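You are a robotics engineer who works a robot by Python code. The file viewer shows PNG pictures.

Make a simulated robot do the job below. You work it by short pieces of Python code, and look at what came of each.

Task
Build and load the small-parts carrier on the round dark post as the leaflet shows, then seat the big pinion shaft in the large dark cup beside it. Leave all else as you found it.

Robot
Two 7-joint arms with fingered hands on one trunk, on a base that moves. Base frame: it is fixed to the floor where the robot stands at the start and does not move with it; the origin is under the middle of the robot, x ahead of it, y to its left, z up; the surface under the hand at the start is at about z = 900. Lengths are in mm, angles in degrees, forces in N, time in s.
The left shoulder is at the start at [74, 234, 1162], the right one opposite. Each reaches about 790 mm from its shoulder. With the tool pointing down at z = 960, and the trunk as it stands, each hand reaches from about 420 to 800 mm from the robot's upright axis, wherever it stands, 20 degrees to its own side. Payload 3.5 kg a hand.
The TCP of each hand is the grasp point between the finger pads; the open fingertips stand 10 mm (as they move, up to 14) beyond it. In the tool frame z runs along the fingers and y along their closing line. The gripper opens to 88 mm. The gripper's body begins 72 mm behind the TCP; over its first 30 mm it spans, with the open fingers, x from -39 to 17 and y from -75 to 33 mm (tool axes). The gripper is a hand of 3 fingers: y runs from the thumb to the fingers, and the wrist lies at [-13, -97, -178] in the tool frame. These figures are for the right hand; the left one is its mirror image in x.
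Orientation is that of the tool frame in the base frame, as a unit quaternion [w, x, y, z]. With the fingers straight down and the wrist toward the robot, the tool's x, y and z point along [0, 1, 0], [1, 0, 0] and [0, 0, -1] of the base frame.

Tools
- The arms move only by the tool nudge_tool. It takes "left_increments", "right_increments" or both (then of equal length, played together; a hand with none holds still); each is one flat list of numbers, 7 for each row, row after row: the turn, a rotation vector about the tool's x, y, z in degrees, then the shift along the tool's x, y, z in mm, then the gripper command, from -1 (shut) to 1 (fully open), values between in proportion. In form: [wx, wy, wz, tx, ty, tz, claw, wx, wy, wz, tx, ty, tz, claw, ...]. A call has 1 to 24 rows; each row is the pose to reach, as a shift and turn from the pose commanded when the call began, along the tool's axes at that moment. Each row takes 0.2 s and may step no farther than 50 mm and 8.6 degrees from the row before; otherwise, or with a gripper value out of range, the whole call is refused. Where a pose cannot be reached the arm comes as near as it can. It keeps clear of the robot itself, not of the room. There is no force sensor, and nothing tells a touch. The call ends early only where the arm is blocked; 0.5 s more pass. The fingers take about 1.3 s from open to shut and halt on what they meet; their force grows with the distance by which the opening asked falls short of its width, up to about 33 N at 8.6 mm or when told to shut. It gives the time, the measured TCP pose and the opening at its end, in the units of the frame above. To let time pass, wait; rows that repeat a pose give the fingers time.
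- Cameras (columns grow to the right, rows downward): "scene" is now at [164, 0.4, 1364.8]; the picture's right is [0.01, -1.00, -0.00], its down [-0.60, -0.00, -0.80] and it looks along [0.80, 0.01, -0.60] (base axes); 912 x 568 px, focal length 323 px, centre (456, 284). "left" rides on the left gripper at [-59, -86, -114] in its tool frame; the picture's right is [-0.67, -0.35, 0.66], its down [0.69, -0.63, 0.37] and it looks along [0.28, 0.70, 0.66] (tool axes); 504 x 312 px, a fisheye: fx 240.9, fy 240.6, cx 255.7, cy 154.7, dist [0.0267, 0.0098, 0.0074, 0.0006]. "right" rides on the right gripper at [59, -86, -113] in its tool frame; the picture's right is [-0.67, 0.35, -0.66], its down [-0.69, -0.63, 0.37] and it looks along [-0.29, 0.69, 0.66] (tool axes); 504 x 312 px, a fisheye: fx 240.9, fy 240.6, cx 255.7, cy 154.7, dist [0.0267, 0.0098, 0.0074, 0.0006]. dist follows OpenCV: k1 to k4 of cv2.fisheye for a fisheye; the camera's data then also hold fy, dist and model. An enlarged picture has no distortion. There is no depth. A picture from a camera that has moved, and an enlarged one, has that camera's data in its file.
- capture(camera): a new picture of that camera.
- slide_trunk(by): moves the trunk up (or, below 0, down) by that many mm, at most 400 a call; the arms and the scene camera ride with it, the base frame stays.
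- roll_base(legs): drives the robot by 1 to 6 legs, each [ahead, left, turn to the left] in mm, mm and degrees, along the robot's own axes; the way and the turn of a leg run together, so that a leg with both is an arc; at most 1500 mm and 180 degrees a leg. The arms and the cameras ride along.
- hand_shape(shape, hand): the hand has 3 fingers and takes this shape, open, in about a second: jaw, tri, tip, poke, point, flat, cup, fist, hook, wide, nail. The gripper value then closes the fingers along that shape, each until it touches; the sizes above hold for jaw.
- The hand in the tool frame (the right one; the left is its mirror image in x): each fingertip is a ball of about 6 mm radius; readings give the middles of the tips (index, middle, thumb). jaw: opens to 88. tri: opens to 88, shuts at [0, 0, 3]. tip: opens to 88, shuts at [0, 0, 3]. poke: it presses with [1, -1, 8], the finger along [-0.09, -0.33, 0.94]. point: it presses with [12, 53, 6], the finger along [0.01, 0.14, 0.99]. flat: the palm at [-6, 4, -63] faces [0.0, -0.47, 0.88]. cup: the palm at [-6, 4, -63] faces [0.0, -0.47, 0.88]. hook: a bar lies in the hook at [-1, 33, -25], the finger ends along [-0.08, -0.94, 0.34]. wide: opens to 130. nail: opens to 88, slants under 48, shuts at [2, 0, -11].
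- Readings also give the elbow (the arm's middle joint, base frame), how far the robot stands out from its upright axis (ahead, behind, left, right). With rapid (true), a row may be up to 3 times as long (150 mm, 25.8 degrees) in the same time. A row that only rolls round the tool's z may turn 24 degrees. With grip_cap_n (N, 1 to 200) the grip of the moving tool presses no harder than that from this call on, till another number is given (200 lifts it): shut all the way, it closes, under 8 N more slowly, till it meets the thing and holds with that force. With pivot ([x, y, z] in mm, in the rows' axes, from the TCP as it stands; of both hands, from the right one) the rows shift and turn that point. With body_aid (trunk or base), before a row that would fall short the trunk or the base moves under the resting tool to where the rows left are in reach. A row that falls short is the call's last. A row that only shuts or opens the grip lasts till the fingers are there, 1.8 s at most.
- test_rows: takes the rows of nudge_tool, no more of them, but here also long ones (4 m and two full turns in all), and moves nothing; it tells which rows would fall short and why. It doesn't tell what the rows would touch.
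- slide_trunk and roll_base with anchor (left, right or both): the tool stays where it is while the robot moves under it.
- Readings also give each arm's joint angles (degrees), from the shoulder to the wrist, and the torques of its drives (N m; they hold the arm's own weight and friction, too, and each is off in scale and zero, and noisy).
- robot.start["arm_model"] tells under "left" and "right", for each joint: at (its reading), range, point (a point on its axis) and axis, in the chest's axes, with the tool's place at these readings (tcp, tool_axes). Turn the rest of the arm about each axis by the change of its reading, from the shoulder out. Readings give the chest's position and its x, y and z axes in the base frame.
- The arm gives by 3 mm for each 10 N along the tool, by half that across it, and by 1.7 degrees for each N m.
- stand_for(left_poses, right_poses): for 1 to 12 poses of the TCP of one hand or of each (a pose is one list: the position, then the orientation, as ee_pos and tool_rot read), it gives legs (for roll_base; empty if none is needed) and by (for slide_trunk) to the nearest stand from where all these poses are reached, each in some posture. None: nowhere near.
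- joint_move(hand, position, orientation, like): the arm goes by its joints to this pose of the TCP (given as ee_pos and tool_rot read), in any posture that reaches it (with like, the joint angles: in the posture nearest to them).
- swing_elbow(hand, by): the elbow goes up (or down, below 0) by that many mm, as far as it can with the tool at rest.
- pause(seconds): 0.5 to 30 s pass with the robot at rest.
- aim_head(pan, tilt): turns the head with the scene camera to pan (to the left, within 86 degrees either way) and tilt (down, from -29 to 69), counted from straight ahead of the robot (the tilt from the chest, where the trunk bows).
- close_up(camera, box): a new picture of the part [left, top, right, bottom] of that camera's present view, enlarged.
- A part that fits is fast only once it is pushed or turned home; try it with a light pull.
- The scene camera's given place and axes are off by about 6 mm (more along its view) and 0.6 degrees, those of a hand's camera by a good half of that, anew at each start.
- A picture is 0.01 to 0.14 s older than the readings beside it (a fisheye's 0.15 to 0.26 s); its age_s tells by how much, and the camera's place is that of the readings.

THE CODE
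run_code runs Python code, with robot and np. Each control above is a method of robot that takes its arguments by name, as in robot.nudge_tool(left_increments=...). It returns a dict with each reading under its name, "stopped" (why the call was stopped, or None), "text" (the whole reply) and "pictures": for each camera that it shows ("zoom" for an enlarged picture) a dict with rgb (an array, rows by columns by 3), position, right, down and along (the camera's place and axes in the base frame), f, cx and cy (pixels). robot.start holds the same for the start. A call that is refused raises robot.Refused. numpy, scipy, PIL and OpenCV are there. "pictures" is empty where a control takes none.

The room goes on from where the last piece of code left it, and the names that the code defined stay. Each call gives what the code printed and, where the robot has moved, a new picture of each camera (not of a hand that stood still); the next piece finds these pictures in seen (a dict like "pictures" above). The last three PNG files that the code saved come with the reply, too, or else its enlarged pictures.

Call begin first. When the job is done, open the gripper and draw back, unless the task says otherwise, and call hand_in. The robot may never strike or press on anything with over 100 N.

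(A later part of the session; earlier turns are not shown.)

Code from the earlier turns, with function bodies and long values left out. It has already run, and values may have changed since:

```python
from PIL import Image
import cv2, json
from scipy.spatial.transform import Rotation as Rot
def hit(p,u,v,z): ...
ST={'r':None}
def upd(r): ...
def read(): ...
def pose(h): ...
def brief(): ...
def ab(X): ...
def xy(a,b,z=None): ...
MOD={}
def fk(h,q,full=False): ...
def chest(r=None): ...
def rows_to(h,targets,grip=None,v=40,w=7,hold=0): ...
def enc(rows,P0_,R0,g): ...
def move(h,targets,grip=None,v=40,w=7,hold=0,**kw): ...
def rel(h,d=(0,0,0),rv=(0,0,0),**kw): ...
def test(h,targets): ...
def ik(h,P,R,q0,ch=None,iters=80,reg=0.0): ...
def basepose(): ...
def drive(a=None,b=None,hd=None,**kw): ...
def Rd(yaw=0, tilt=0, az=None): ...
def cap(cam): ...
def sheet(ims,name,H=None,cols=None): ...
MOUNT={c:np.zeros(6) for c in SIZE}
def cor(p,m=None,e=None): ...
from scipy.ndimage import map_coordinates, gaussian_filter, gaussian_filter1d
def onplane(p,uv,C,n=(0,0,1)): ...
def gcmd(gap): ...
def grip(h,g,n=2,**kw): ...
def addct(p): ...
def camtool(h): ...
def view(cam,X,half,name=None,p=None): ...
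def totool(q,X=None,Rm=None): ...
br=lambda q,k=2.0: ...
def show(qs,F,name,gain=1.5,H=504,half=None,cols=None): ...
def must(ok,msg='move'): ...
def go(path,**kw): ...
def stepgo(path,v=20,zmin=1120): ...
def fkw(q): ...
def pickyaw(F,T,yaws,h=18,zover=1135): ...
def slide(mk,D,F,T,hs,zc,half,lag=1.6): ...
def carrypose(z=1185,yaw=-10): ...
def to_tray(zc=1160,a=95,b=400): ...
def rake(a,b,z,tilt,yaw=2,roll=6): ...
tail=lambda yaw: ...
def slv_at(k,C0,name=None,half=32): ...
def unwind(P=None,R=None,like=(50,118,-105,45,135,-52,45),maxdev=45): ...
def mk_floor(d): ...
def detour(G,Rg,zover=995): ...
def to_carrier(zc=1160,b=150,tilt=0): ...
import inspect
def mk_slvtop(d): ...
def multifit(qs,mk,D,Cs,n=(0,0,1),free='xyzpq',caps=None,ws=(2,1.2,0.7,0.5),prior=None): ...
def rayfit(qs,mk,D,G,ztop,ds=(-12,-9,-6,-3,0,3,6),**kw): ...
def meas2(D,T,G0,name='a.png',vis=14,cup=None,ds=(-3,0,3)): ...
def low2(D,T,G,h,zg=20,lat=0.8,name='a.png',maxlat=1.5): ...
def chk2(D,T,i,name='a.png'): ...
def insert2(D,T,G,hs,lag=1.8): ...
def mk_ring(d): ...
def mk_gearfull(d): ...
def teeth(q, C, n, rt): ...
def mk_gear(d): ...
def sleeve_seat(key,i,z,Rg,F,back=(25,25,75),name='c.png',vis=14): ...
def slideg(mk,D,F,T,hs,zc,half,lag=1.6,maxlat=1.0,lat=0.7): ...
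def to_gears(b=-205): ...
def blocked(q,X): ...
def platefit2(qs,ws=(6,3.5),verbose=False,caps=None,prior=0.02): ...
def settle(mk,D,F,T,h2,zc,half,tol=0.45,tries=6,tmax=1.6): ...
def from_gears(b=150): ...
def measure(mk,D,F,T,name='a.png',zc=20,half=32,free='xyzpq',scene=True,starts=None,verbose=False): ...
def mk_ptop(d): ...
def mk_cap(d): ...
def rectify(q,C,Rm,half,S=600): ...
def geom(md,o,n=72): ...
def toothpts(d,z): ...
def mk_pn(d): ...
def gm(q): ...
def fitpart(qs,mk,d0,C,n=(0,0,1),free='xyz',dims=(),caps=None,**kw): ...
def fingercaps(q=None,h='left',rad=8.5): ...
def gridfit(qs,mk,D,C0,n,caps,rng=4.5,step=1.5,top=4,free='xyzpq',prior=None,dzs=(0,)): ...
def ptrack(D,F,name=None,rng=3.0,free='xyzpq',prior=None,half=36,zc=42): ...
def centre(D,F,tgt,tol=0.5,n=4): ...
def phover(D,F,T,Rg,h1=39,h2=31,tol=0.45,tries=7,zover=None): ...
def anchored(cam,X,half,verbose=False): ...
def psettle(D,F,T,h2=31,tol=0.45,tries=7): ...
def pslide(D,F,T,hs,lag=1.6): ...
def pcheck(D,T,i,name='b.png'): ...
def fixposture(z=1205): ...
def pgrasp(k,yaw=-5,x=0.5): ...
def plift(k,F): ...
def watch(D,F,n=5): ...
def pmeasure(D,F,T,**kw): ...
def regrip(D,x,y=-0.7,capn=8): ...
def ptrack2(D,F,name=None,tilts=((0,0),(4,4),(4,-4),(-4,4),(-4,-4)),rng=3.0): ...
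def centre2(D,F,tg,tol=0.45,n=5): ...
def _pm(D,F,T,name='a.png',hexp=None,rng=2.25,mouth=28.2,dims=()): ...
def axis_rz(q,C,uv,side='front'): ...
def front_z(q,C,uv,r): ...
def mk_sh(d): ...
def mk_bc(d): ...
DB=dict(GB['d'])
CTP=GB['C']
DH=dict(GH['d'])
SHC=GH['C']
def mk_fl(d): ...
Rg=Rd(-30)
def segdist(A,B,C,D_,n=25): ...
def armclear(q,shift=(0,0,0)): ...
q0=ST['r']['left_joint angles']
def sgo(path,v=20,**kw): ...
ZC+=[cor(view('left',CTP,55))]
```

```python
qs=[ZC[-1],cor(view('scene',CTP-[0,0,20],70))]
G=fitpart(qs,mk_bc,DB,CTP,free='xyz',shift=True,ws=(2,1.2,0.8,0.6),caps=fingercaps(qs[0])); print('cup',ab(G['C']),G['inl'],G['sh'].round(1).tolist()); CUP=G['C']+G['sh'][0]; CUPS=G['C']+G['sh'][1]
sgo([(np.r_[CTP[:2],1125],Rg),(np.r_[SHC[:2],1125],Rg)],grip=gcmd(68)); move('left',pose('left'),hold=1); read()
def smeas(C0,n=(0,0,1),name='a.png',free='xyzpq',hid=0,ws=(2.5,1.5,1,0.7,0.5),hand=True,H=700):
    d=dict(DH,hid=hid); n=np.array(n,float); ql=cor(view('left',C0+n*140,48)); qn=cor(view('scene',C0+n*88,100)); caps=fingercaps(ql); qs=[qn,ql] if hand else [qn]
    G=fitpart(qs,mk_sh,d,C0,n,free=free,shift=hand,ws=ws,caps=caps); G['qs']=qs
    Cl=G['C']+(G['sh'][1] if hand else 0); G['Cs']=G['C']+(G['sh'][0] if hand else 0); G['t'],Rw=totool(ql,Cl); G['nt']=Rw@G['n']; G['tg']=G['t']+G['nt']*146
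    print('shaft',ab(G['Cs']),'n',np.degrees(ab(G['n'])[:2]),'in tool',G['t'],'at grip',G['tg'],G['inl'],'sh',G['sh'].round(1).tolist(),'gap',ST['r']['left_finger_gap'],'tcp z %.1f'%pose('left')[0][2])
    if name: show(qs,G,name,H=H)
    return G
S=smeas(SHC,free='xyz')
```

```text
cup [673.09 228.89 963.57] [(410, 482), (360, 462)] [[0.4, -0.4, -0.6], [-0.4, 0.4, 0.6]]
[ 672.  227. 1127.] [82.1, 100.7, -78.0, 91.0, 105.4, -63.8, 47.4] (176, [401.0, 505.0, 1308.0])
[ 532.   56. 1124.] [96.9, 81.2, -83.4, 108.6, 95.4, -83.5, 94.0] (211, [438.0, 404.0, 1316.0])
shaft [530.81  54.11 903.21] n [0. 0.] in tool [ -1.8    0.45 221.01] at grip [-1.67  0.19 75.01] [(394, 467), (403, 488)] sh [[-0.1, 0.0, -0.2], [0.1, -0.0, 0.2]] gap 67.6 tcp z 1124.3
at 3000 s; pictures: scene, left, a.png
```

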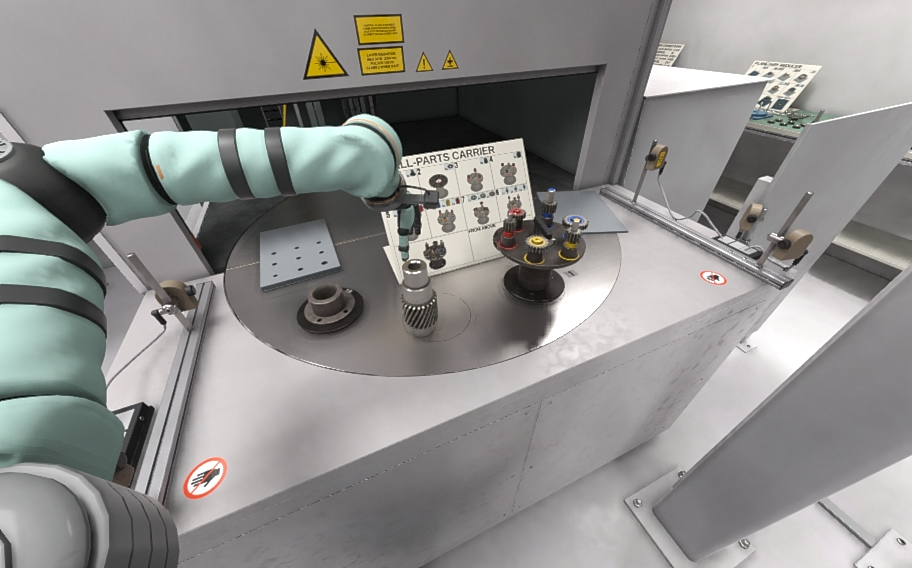

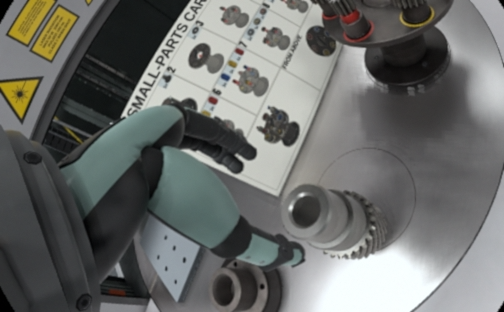

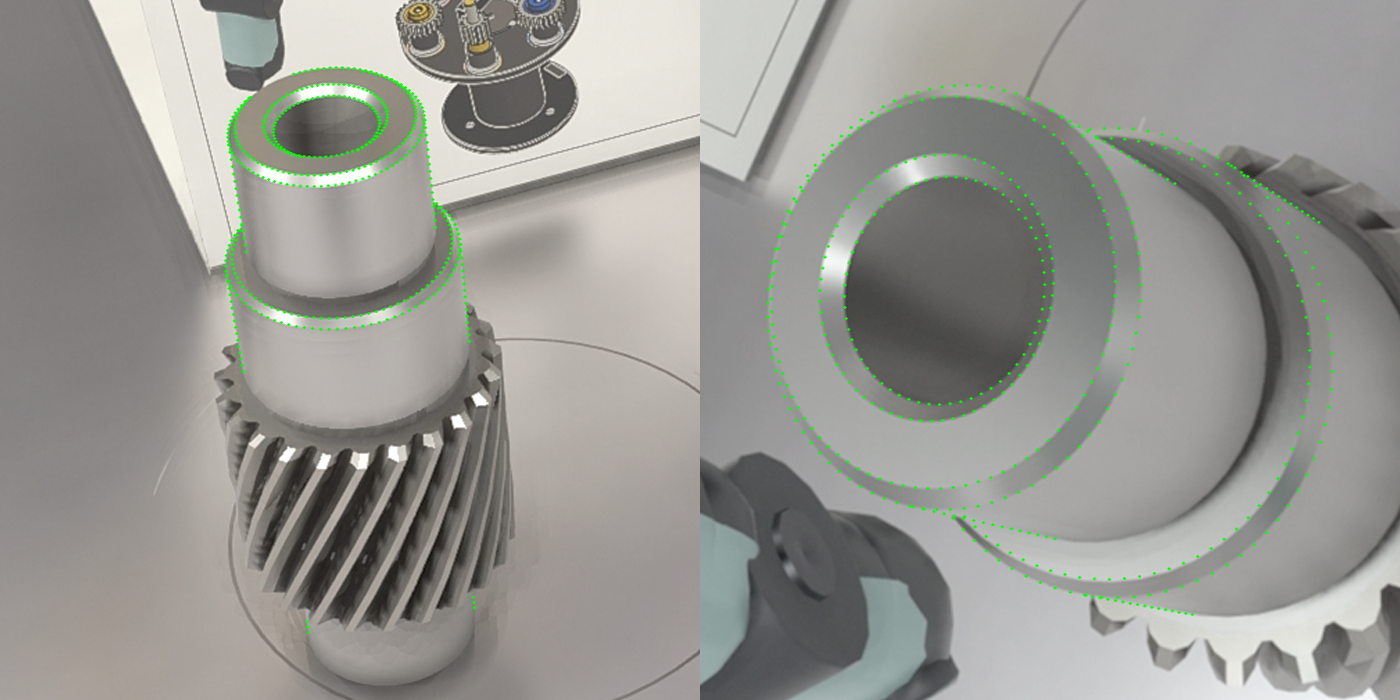

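```python
_mk_sh0=mk_sh
def mk_sh(d):
    m=_mk_sh0(d); s=m['solid']; s[0]=(d['rb'],d['r1'],d['c0'],d['H']-d['c']); s[1]=(d['rb']+d['cb'],d['r1']-d['c'],0,d['H']+0.05)
    if d.get('hid',0)<=0: m['circ'][-1]=(d['r0']-d['c0']*0.3,d['c0']*0.6)
    return m
tgt=np.array([1.2,-0.9,3.0])
for left in (28,0):
    P,R=pose('left'); e=R@(S['tg']-tgt)+[0,0,left]; must(move('left',[(P+[e[0],e[1],0],R),(P+e,R)],v=8,hold=1)); read(); S=smeas(SHC,free='xyz')
for i in range(3):
    e=S['tg']-tgt
    if np.linalg.norm(e[:2])<0.6 and abs(e[2])<1.2: break
    must(np.linalg.norm(e)<4); rel('left',pose('left')[1]@e,v=3,hold=1); read(); S=smeas(SHC,free='xyz')
TQ0=np.mean([upd(robot.pause(seconds=0.5))['left_joint torques'] for i in range(3)],0); print(TQ0,ST['r']['left_fingertips'])
```

```text
shaft [529.39  54.43 904.42] n [0. 0.] in tool [  1.85  -1.15 176.7 ] at grip [ 1.9  -1.06 30.7 ] [(281, 345), (274, 343)] sh [[-0.7, 0.5, 1.3], [0.6, -1.5, -0.5]] gap 67.6 tcp z 1080.7
shaft [528.92  54.58 904.77] n [0. 0.] in tool [  1.58   0.85 149.11] at grip [1.54 0.93 3.11] [(233, 277), (220, 300)] sh [[-2.2, 1.3, 0.3], [0.3, -0.5, -2.1]] gap 67.6 tcp z 1052.3
shaft [529.03  54.55 904.66] n [0. 0.] in tool [  0.47  -1.62 149.35] at grip [ 0.47 -1.7   3.35] [(240, 294), (231, 295)] sh [[-2.9, 0.3, 0.3], [0.2, -0.3, -0.3]] gap 67.6 tcp z 1051.7
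shaft [528.92  54.57 904.78] n [0. 0.] in tool [  1.11  -0.75 148.65] at grip [ 1.4  -0.79  2.65] [(232, 277), (213, 292)] sh [[-1.3, 0.4, 1.7], [0.5, -0.4, -0.4]] gap 67.6 tcp z 1052.2
[10.91  2.52  4.54 -0.4  -0.17 -0.05  0.05] [[-5.2, 39.9, 2.8], [9.8, 40.9, 3.1], [-0.5, -41.2, 3.0]]
at 3028 s; pictures: scene, left, a.png
```

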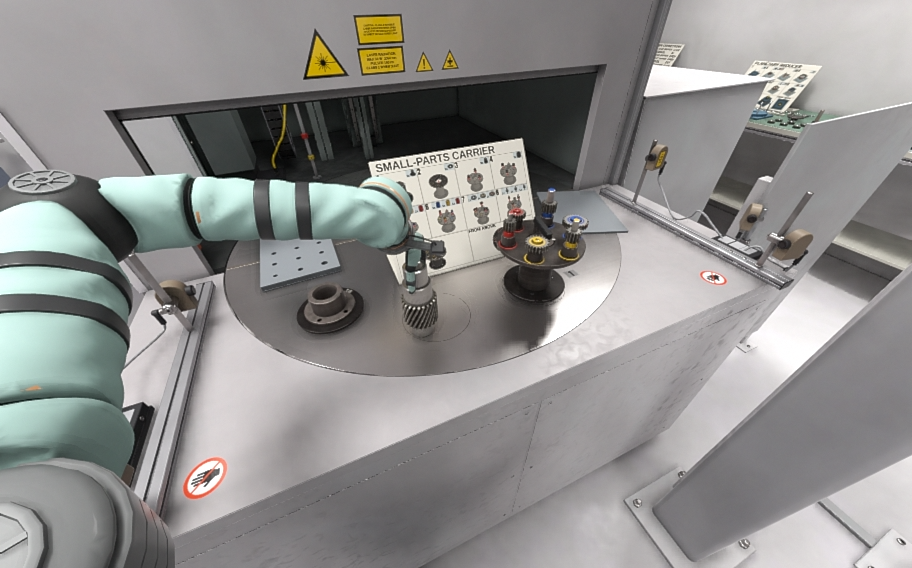

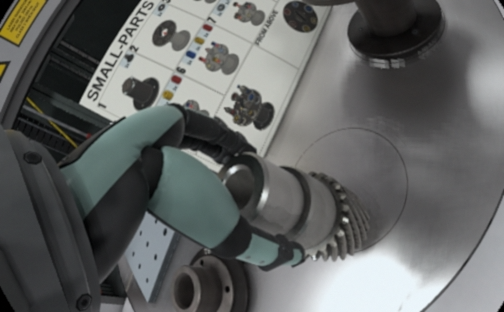

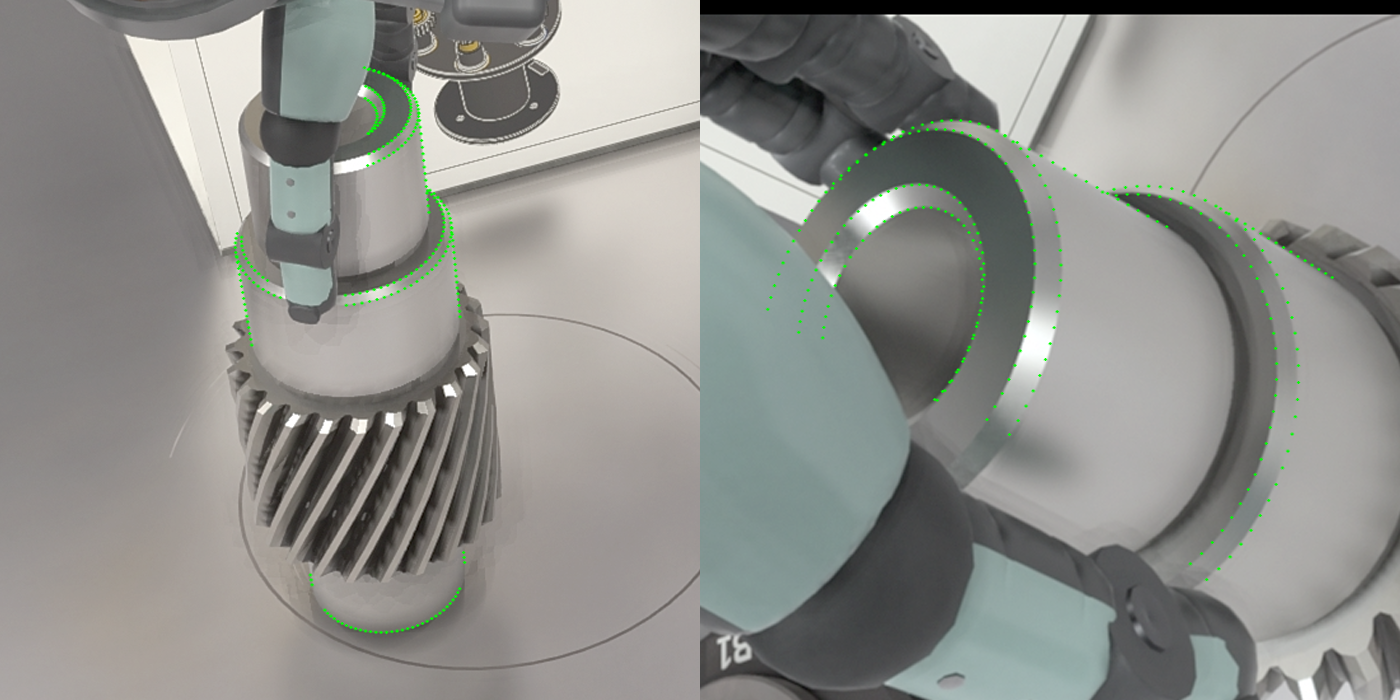

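```python
def smeas(C0,n=(0,0,1),name='a.png',free='xyzpq',hid=0,ws=(2.5,1.5,1,0.7,0.5),H=700,dzs=(0,)):
    d=dict(DH,hid=hid); n=np.array(n,float); ql=cor(view('left',C0+n*140,48)); qn=cor(view('scene',C0+n*88,100)); caps=fingercaps(ql); out=[]
    for dz in dzs:
        F1=fitpart([ql],mk_sh,d,C0+[0,0,dz],n,free=free,ws=ws,caps=caps,prior=dict(p=0.05,q=0.05)); out.append(F1)
    F1=max(out,key=lambda G:G['inl'][0][0]); qs=[qn,ql]
    G=fitpart(qs,mk_sh,d,F1['C'],F1['n'],free=free,shift=True,ws=(2,1.2,0.8,0.5),caps=caps); G['qs']=qs
    Cl=G['C']+G['sh'][1]; Cs=G['C']+G['sh'][0]; u=Cs-qn['position']; u/=np.linalg.norm(u); Cs=Cs+u*((Cl-Cs)@u)
    G['Cs']=Cs; G['Cl']=Cl; G['t'],Rw=totool(ql,Cl); G['nt']=Rw@G['n']; G['tg']=G['t']+G['nt']*146
    print('shaft',ab(Cs),'hand',ab(Cl),'n',np.degrees(ab(G['n'])[:2]),'at grip',G['tg'],'lean in tool',np.degrees(G['nt'][:2]),G['inl'],'gap',ST['r']['left_finger_gap'],'tcp z %.1f'%pose('left')[0][2])
    if name: show(qs,G,name,H=H)
    return G
grip('left',-1,n=3,grip_cap_n=12); read(); S=smeas(SHC); print(ST['r']['left_fingertips'])
grip('left',-1,n=3,grip_cap_n=200); read(); S=smeas(SHC,name='b.png'); print(ST['r']['left_fingertips'])
```

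```text
shaft [530.63  54.16 902.69] hand [530.48  54.35 902.51] n [ 0.17 -0.06] at grip [ 1.65 -1.    2.65] lean in tool [0.15 0.19] [(257, 298), (199, 296)] gap 38.6 tcp z 1052.0
[[-4.9, 24.6, 2.8], [9.9, 24.0, 3.5], [-1.4, -27.3, 1.5]]
shaft [531.12  53.96 902.12] hand [531.49  53.95 902.45] n [ 0.16 -0.04] at grip [ 1.62 -0.68  2.75] lean in tool [0.02 0.1 ] [(254, 300), (225, 300)] gap 31.1 tcp z 1052.1
[[-6.3, 24.6, 3.0], [10.3, 23.3, 2.8], [-0.6, -25.9, 2.6]]
at 3040 s; pictures: scene, left, a.png, b.png
```

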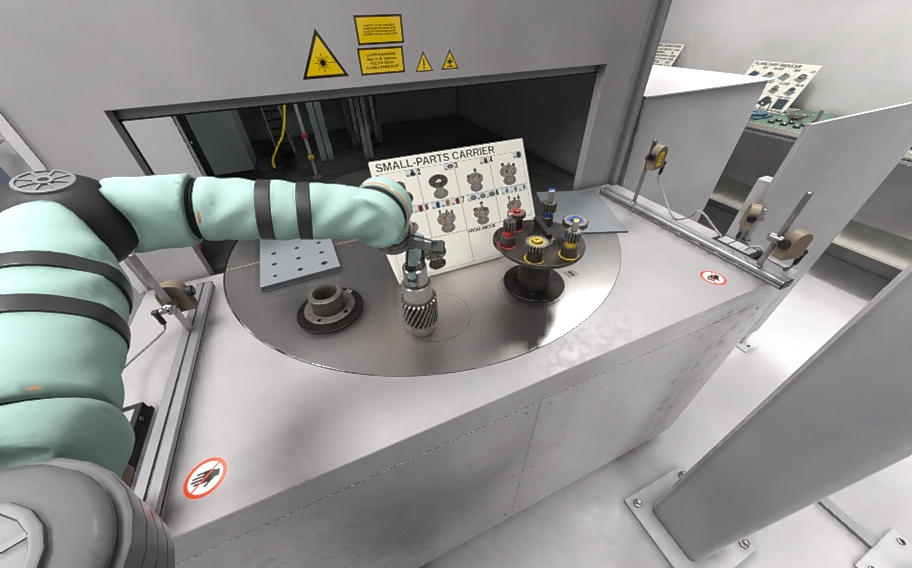

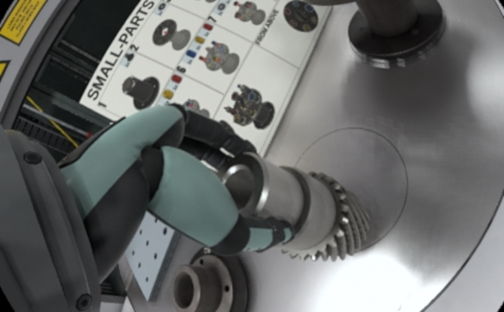

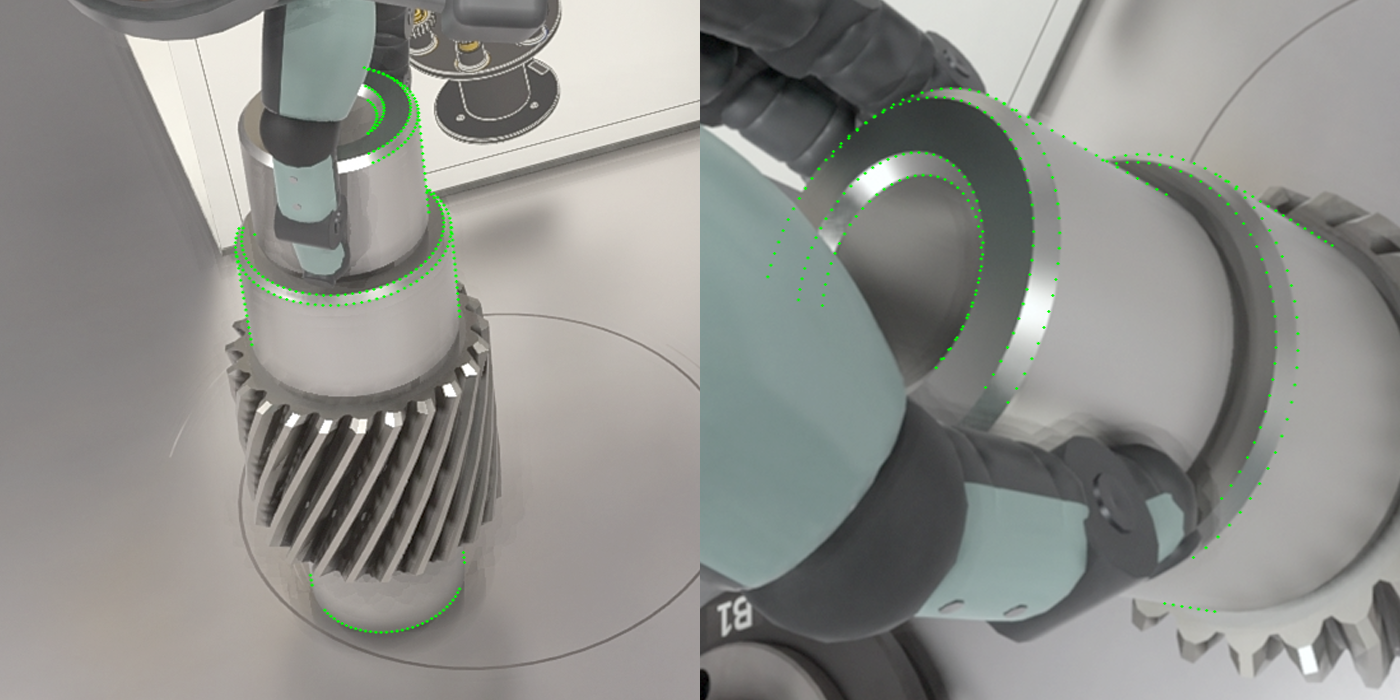

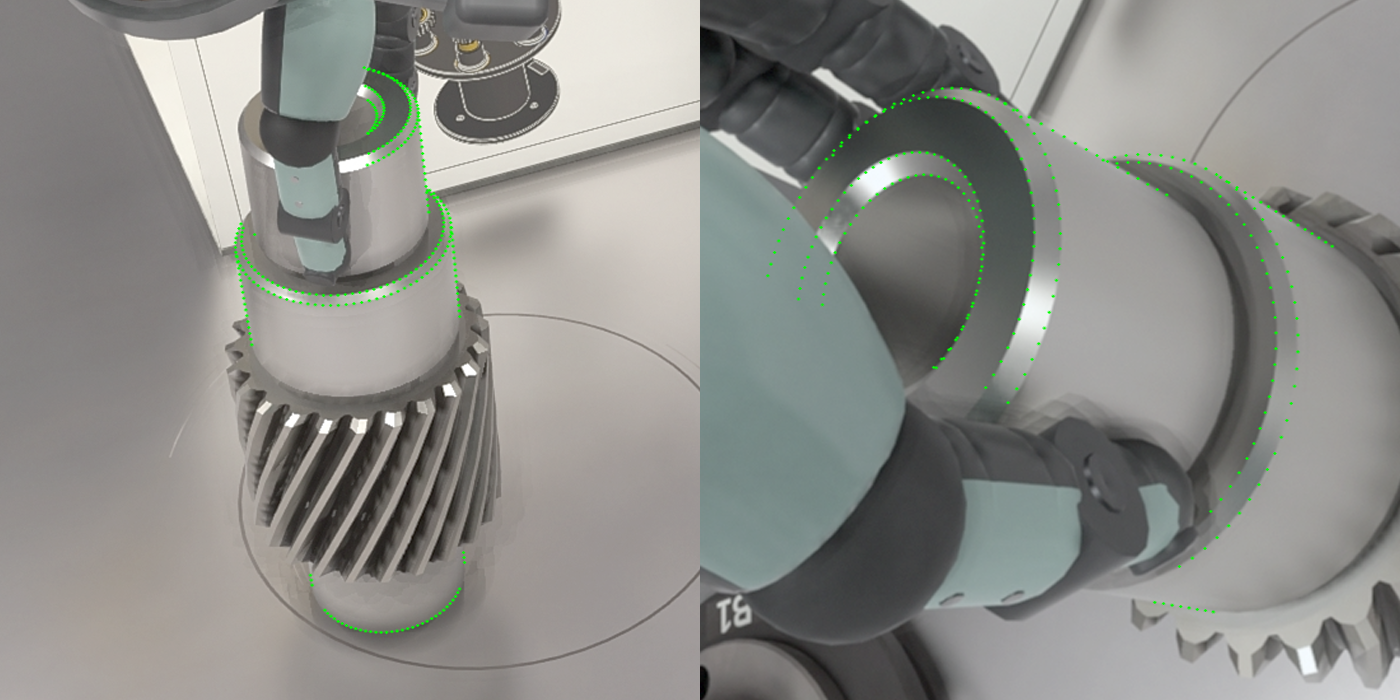

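```python
def load():
    tq=np.mean([upd(robot.pause(seconds=0.5))['left_joint torques'] for i in range(2)],0); return tq
def spred(S):
    P,R=pose('left'); return P+R@S['t'],R@S['nt']
z0=S['tg'][2]
for i in range(3):
    rel('left',(0,0,4),v=1.5,hold=1); read(); C0,n=spred(S); S=smeas(C0,n,dzs=(0,-2,-4)); print('   dTq',(np.array(ST['r']['left_joint torques'])-TQ0).round(2),ST['r']['left_fingertips'])
    if S['tg'][2]-z0>6 or S['Cs'][2]>907: break
```

```text
shaft [532.37  56.62 903.47] hand [531.4   56.72 902.57] n [-0.82 -1.35] at grip [ 1.34 -3.79  4.85] lean in tool [-1.79  0.16] [(68, 304), (51, 306)] gap 29.4 tcp z 1051.9
   dTq [ 2.94  1.82  1.79 -0.66 -0.52 -0.57 -0.04] [[-0.5, 23.5, 3.0], [10.0, 23.9, 2.9], [-0.3, -25.8, 3.1]]
shaft [533.34  64.18 906.09] hand [532.99  64.58 905.69] n [-1.36 -3.83] at grip [ 1.22 -5.19  4.14] lean in tool [-4.02  0.78] [(56, 313), (55, 304)] gap 27.0 tcp z 1054.8
   dTq [ 6.22  1.5   3.92 -0.39 -0.6   0.    0.11] [[-7.1, 22.1, 2.4], [9.9, 24.9, 4.0], [-1.9, -24.7, 2.7]]
shaft [530.67  65.1  909.74] hand [531.55  66.05 910.36] n [-1.2  -4.82] at grip [ 0.42 -4.83  6.44] lean in tool [-4.8   1.28] [(57, 328), (27, 259)] gap 0.2 tcp z 1062.0
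   dTq [ 0.01 -0.1   0.14  0.02  0.03  0.03  0.01] [[-4.4, -1.6, 1.3], [10.1, 3.0, 2.4], [2.8, 3.8, 0.6]]
at 3059 s; pictures: scene, left, a.png
```

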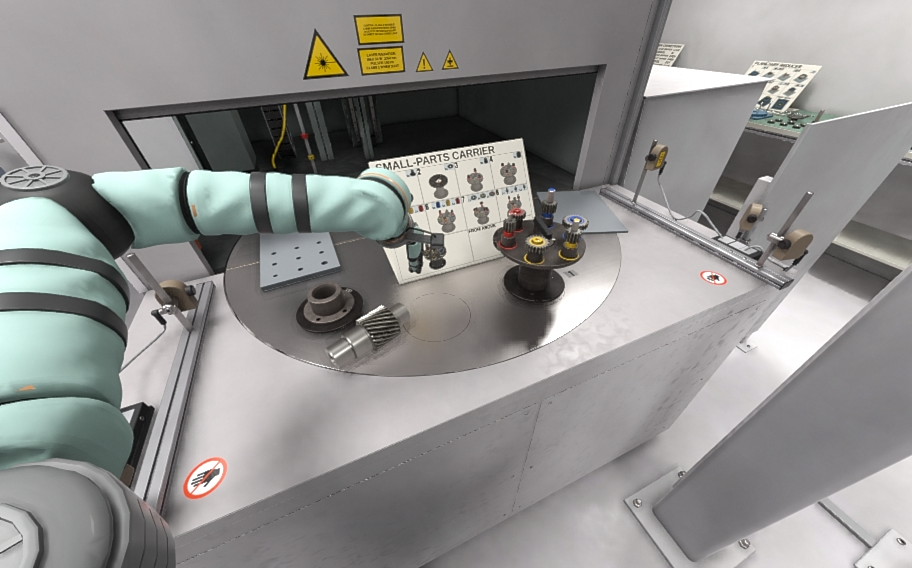

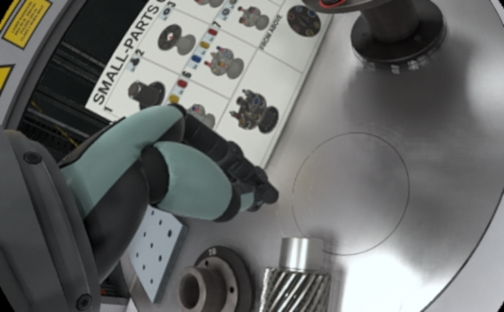

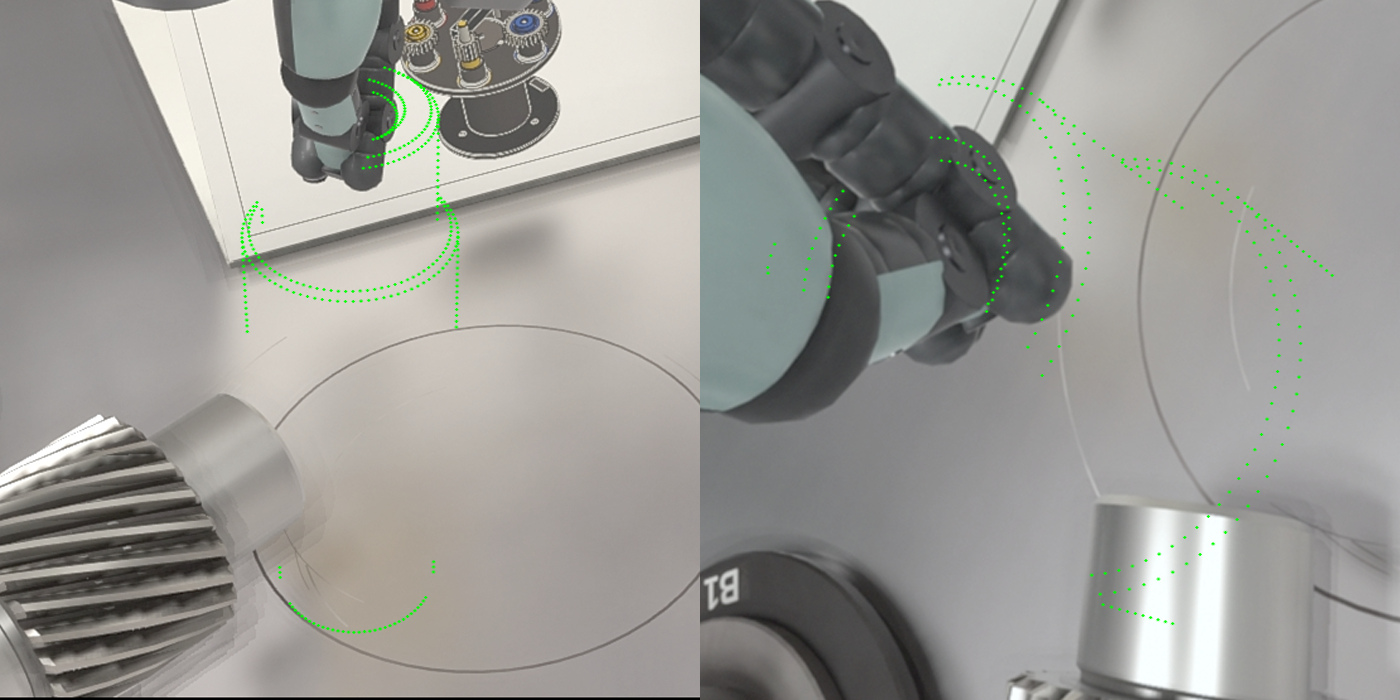

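```python
import glob,os
fs=sorted(glob.glob('*_zoom.png'),key=lambda f:int(f.split('_')[0])); print(fs[-10:],os.getcwd())
qa=cor(view('scene',xy(490,140,930),130)); upd(robot.pause(seconds=3)); qb=cor(view('scene',xy(490,140,930),130))
print('change',np.abs(gaussian_filter(qa['rgb'].astype(float)-qb['rgb'],(2,2,0))).max())
sheet([br(qb,1.2)],'a.png')
if len(fs)>=6:
    ims=[np.array(Image.open(f).convert('RGB')) for f in fs[-6:-2]]; sheet([ims[1],ims[3]],'b.png'); sheet([ims[0],ims[2]],'c.png')
```

```text
[] /workdir/runs/start0
change 2.205013429747826
at 3066 s; pictures: scene, a.png
```

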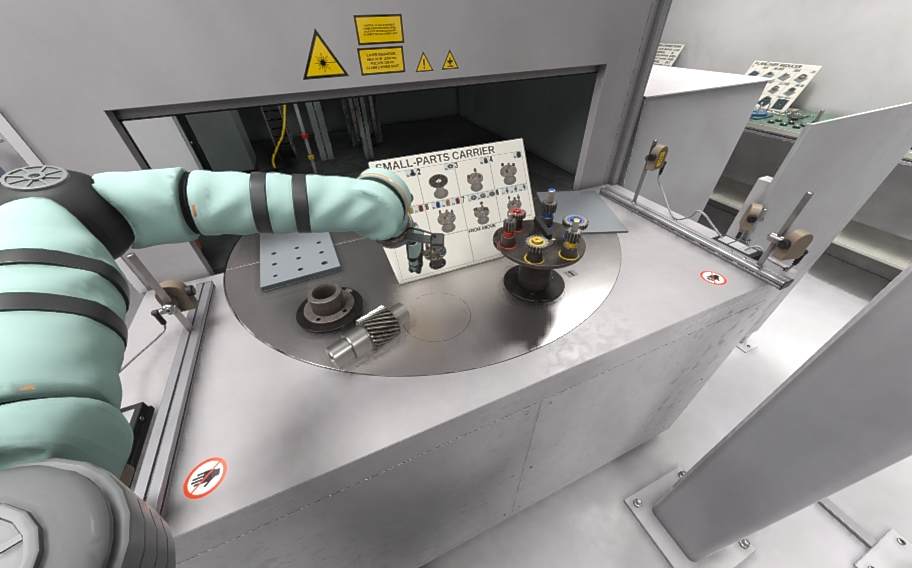

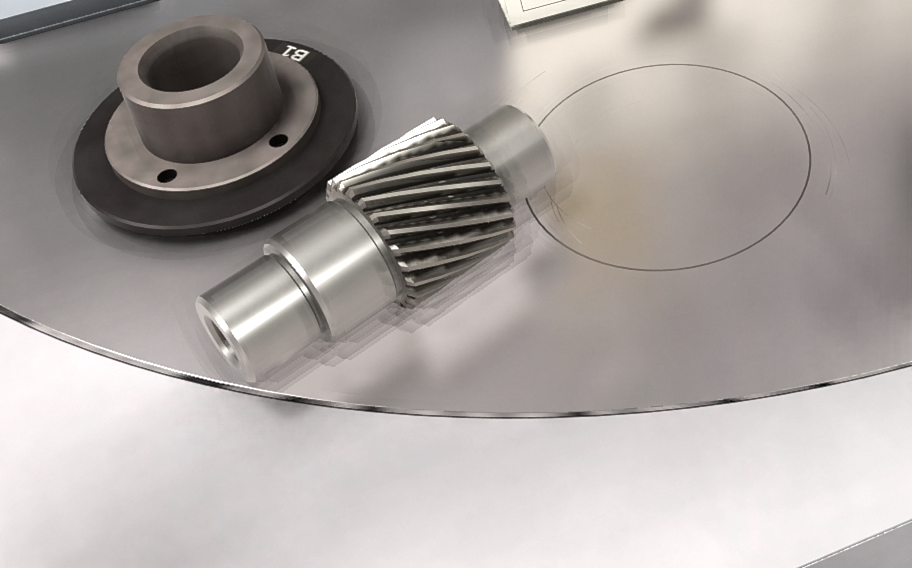

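```python
print({h:[np.round(r).tolist() for r in zip(MOD[h]['lo'],MOD[h]['hi'])] for h in MOD}, {k_:np.round(v,2) for k_,v in MOUNT.items()})
def wrench(h,q,dt):
    cp,cR=chest(); p,Rr,pts,axs=fk(h,np.array(q,float),True); J=np.r_[np.cross(axs,p-pts).T/1000,axs.T]
    A_=np.vstack([J.T,np.c_[np.zeros((3,3)),np.eye(3)*0.5]]); w=np.linalg.lstsq(A_,np.r_[dt,0,0,0],rcond=None)[0]; return ab(cR@w[:3]).round(1),ab(cR@w[3:]).round(2)
qn_=ST['r']['left_joint angles']
print(wrench('left',qn_,[2.94,1.82,1.79,-0.66,-0.52,-0.57,-0.04]),wrench('left',qn_,[6.22,1.5,3.92,-0.39,-0.6,0,0.11]))
# the lying shaft
q=qb; E1=hit(q,218,339,939.3) if False else onplane(q,np.array([[218.,339.]]),np.array([0,0,939.3]),np.array([0,0,1.]))[0]
E0=onplane(q,np.array([[530.,143.]]),np.array([0,0,939.3]),np.array([0,0,1.]))[0]; print(ab(E0),ab(E1),np.linalg.norm(E1-E0))
go((xy(520,90,1160),Rd(-30)),grip=1.0,v=20,hold=1); read()
ZL=[qb,cor(view('left',(E0+E1)/2,100))]
sheet([br(ZL[1],1.2)],'a.png')
print(test('left',[(xy(480,90,1240),Rd(-80))]))
```

```text
{'left': [[-66.0, 170.0], [-23.0, 147.0], [-147.0, 147.0], [2.0, 144.0], [-164.0, 164.0], [-164.0, 164.0], [-172.0, 172.0]], 'right': [[-66.0, 170.0], [-23.0, 147.0], [-147.0, 147.0], [2.0, 144.0], [-164.0, 164.0], [-164.0, 164.0], [-172.0, 172.0]]} {'scene': array([-1.89, -0.54,  1.15,  0.44, -0.01, -0.29]), 'left': array([ 0.27,  1.9 ,  3.66, -0.02,  0.16, -0.15]), 'right': array([ 0.,  0.,  0.,  0.,  0., -0.])}
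(array([-0.2,  2.3,  7.3]), array([ 0.22, -0.09,  0.09])) (array([-2.1,  0.6, 13.1]), array([ 0.32, -0.02,  0.16]))
[563.34  81.94 939.3 ] [502.74 244.35 939.3 ] 173.3482529833456
every row is in reach
left fingertips at the last pose, as now bent (base frame): [[477.0, -85.0, 1238.0], [492.0, -86.0, 1237.0], [491.0, 14.0, 1239.0]]
at 3073 s; pictures: scene, left, a.png
```

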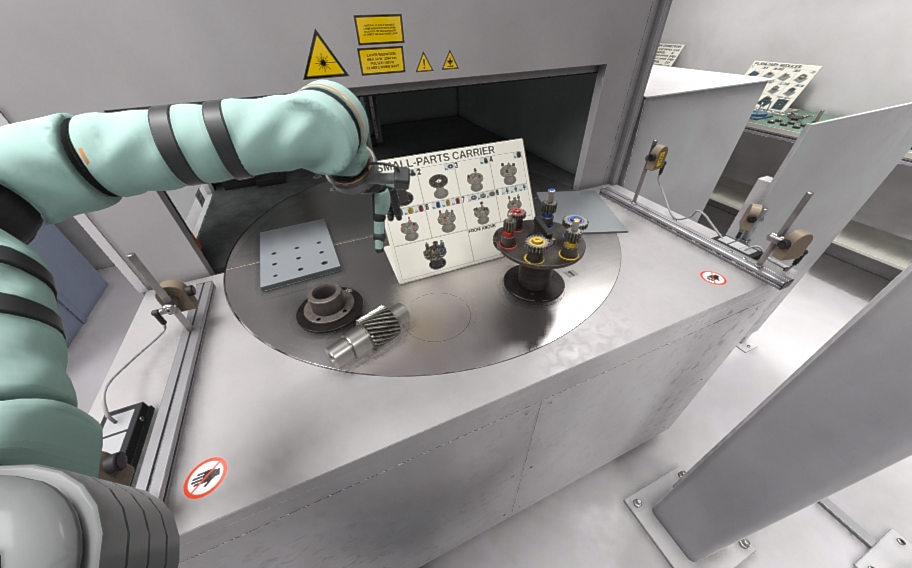

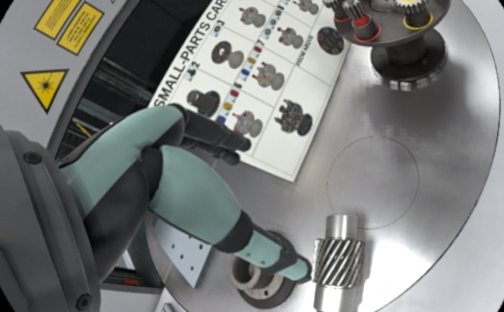

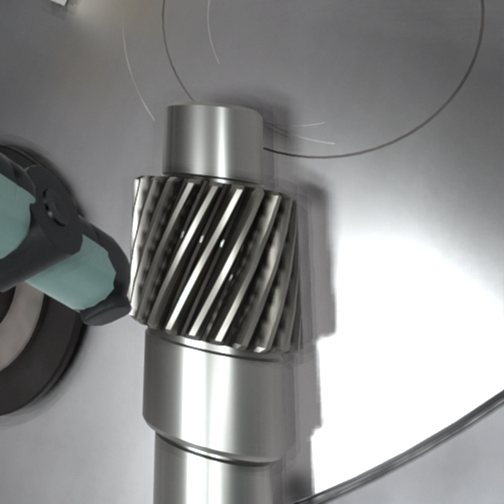

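```python
sgo([(xy(480,100,1240),Rd(-82))],v=25); robot.aim_head(pan=40,tilt=15); read()
ims=[]; FG={}
for gap in (88,68,50,35,20):
    grip('left',gcmd(gap),n=3); read(); P,R=pose('left'); q=cor(view('scene',P+R@[0,0,-40],90))
    Rm=np.c_[R[:,1],-R[:,2],R[:,0]]; im=rectify(q,P+R@[0,0,-35],Rm,75,S=600); FG[gap]=(im.copy(),ST['r']['left_fingertips'])
    im=np.ascontiguousarray(br(dict(rgb=im),1.6) if False else np.clip(255*(im/255.)**(1/1.5),0,255).astype(np.uint8))
    for v in range(-60,61,20): cv2.line(im,(300+v*4,0),(300+v*4,600),(255,0,0),1); cv2.putText(im,str(v),(302+v*4,595),0,0.45,(255,0,0))
    for v in range(-100,41,20): cv2.line(im,(0,300+(v+35)*4),(600,300+(v+35)*4),(255,0,0),1); cv2.putText(im,str(v),(2,298+(v+35)*4),0,0.45,(255,0,0))
    ims.append(im); print(gap,ST['r']['left_fingertips'])
sheet(ims,'a.png',cols=3)
```

```text
[ 478.  100. 1242.] [100.3, 94.1, -70.0, 104.9, 135.9, -80.3, 23.2] (202, [412.0, 468.0, 1335.0])
88 [[-4.1, 49.7, 2.1], [10.0, 49.4, 4.3], [-0.1, -50.9, 0.5]]
68 [[-5.5, 39.8, 1.9], [9.2, 39.4, 3.4], [-0.6, -40.4, 1.9]]
50 [[-4.7, 30.2, 2.6], [9.4, 30.0, 3.5], [0.1, -31.4, 2.0]]
35 [[-5.8, 22.5, 2.6], [8.8, 24.5, 3.8], [0.8, -23.9, 2.6]]
20 [[-5.6, 16.6, 2.4], [9.2, 16.0, 3.2], [-0.1, -17.2, 2.7]]
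at 3099 s; pictures: scene, left, a.png
```

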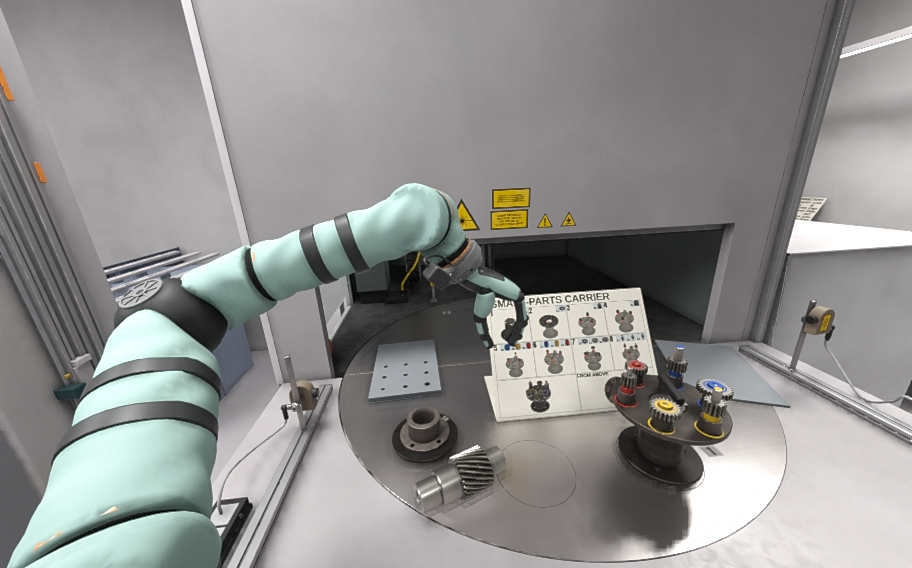

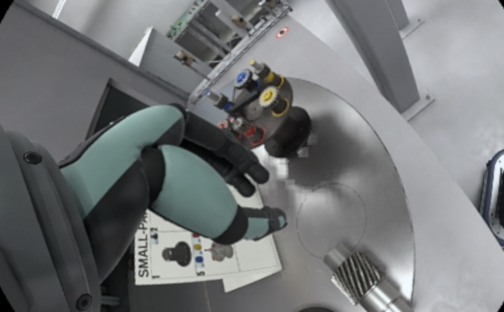

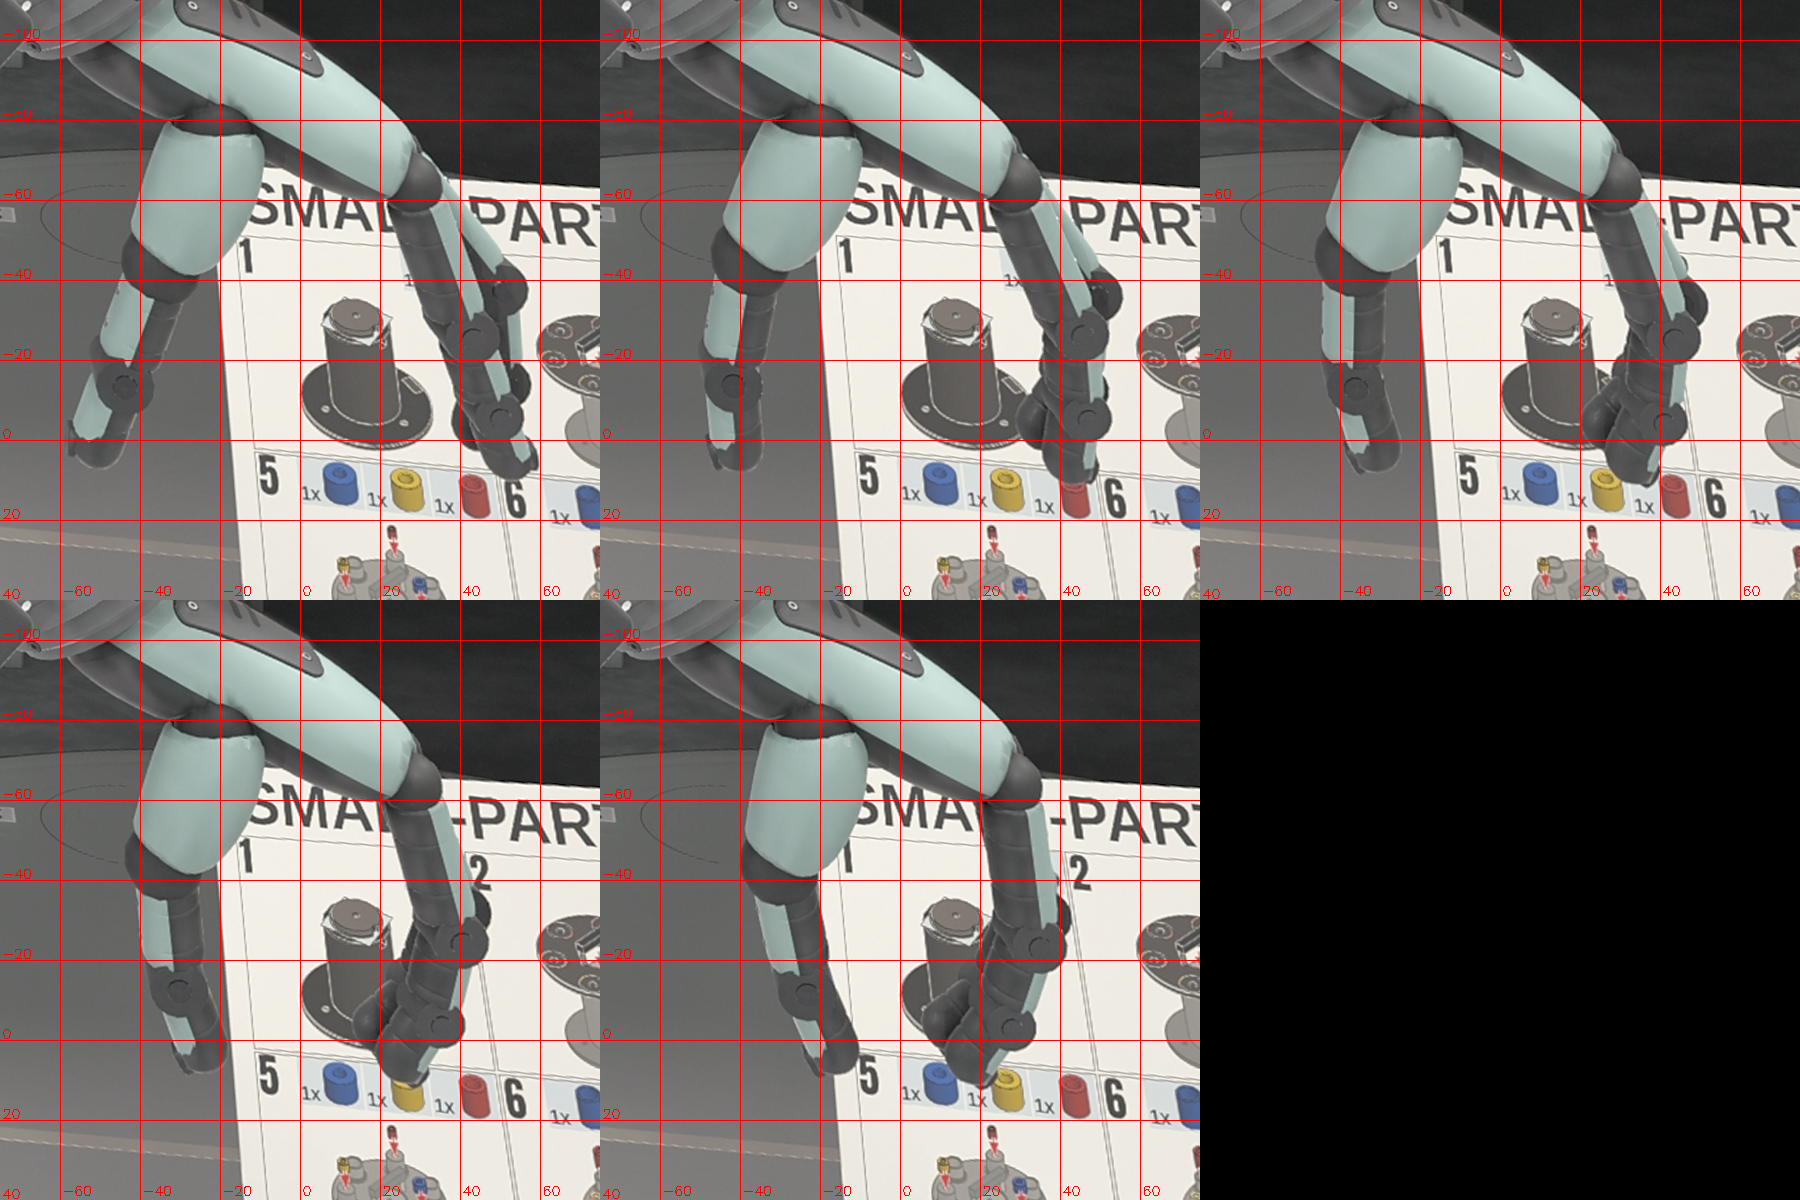

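```python
grip('left',1.0)
sgo([(xy(520,200,1250),Rd(-45)),(xy(560,330,1260),Rd(-30))],v=25)
robot.aim_head(pan=85,tilt=10); read(); sL=cap('scene'); sheet([sL['rgb']],'a.png')
def chest_at(a,b,hd):
    cp,cR=chest(); p,h0=basepose(); Z=Rot.from_euler('z',hd-h0,degrees=True).as_matrix(); p=np.r_[p[:2],0]
    return xy(a,b,0)+Z@(cp-p),Z@cR
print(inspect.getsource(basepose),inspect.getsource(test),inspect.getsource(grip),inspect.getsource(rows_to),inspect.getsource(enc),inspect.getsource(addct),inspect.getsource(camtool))
```

```text
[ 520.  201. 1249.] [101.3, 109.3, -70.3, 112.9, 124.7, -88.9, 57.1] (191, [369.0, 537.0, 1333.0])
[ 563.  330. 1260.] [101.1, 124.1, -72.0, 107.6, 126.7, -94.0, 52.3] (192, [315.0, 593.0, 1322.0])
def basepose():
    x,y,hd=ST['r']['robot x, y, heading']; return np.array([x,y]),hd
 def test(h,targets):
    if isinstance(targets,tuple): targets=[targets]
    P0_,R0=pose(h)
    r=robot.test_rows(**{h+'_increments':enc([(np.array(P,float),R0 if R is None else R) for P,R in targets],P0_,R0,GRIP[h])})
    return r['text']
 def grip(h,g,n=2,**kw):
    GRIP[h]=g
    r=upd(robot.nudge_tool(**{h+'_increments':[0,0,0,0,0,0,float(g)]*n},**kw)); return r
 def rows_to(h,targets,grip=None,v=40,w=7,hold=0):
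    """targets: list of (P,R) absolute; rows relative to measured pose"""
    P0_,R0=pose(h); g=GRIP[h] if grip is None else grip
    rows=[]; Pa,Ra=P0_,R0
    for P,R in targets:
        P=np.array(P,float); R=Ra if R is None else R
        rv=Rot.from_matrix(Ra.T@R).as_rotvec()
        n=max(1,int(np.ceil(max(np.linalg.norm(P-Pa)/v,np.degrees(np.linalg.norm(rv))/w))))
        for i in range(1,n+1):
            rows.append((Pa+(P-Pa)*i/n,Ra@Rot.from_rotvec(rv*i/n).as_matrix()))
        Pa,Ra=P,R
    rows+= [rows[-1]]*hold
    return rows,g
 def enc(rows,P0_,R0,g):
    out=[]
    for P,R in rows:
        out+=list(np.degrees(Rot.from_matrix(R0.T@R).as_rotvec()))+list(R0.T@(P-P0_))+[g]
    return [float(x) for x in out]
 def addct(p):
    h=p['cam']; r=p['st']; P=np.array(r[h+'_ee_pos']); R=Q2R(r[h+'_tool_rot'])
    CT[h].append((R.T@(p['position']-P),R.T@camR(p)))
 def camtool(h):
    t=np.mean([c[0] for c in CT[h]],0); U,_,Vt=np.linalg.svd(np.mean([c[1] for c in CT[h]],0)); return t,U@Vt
at 3110 s; pictures: scene, left, a.png
```

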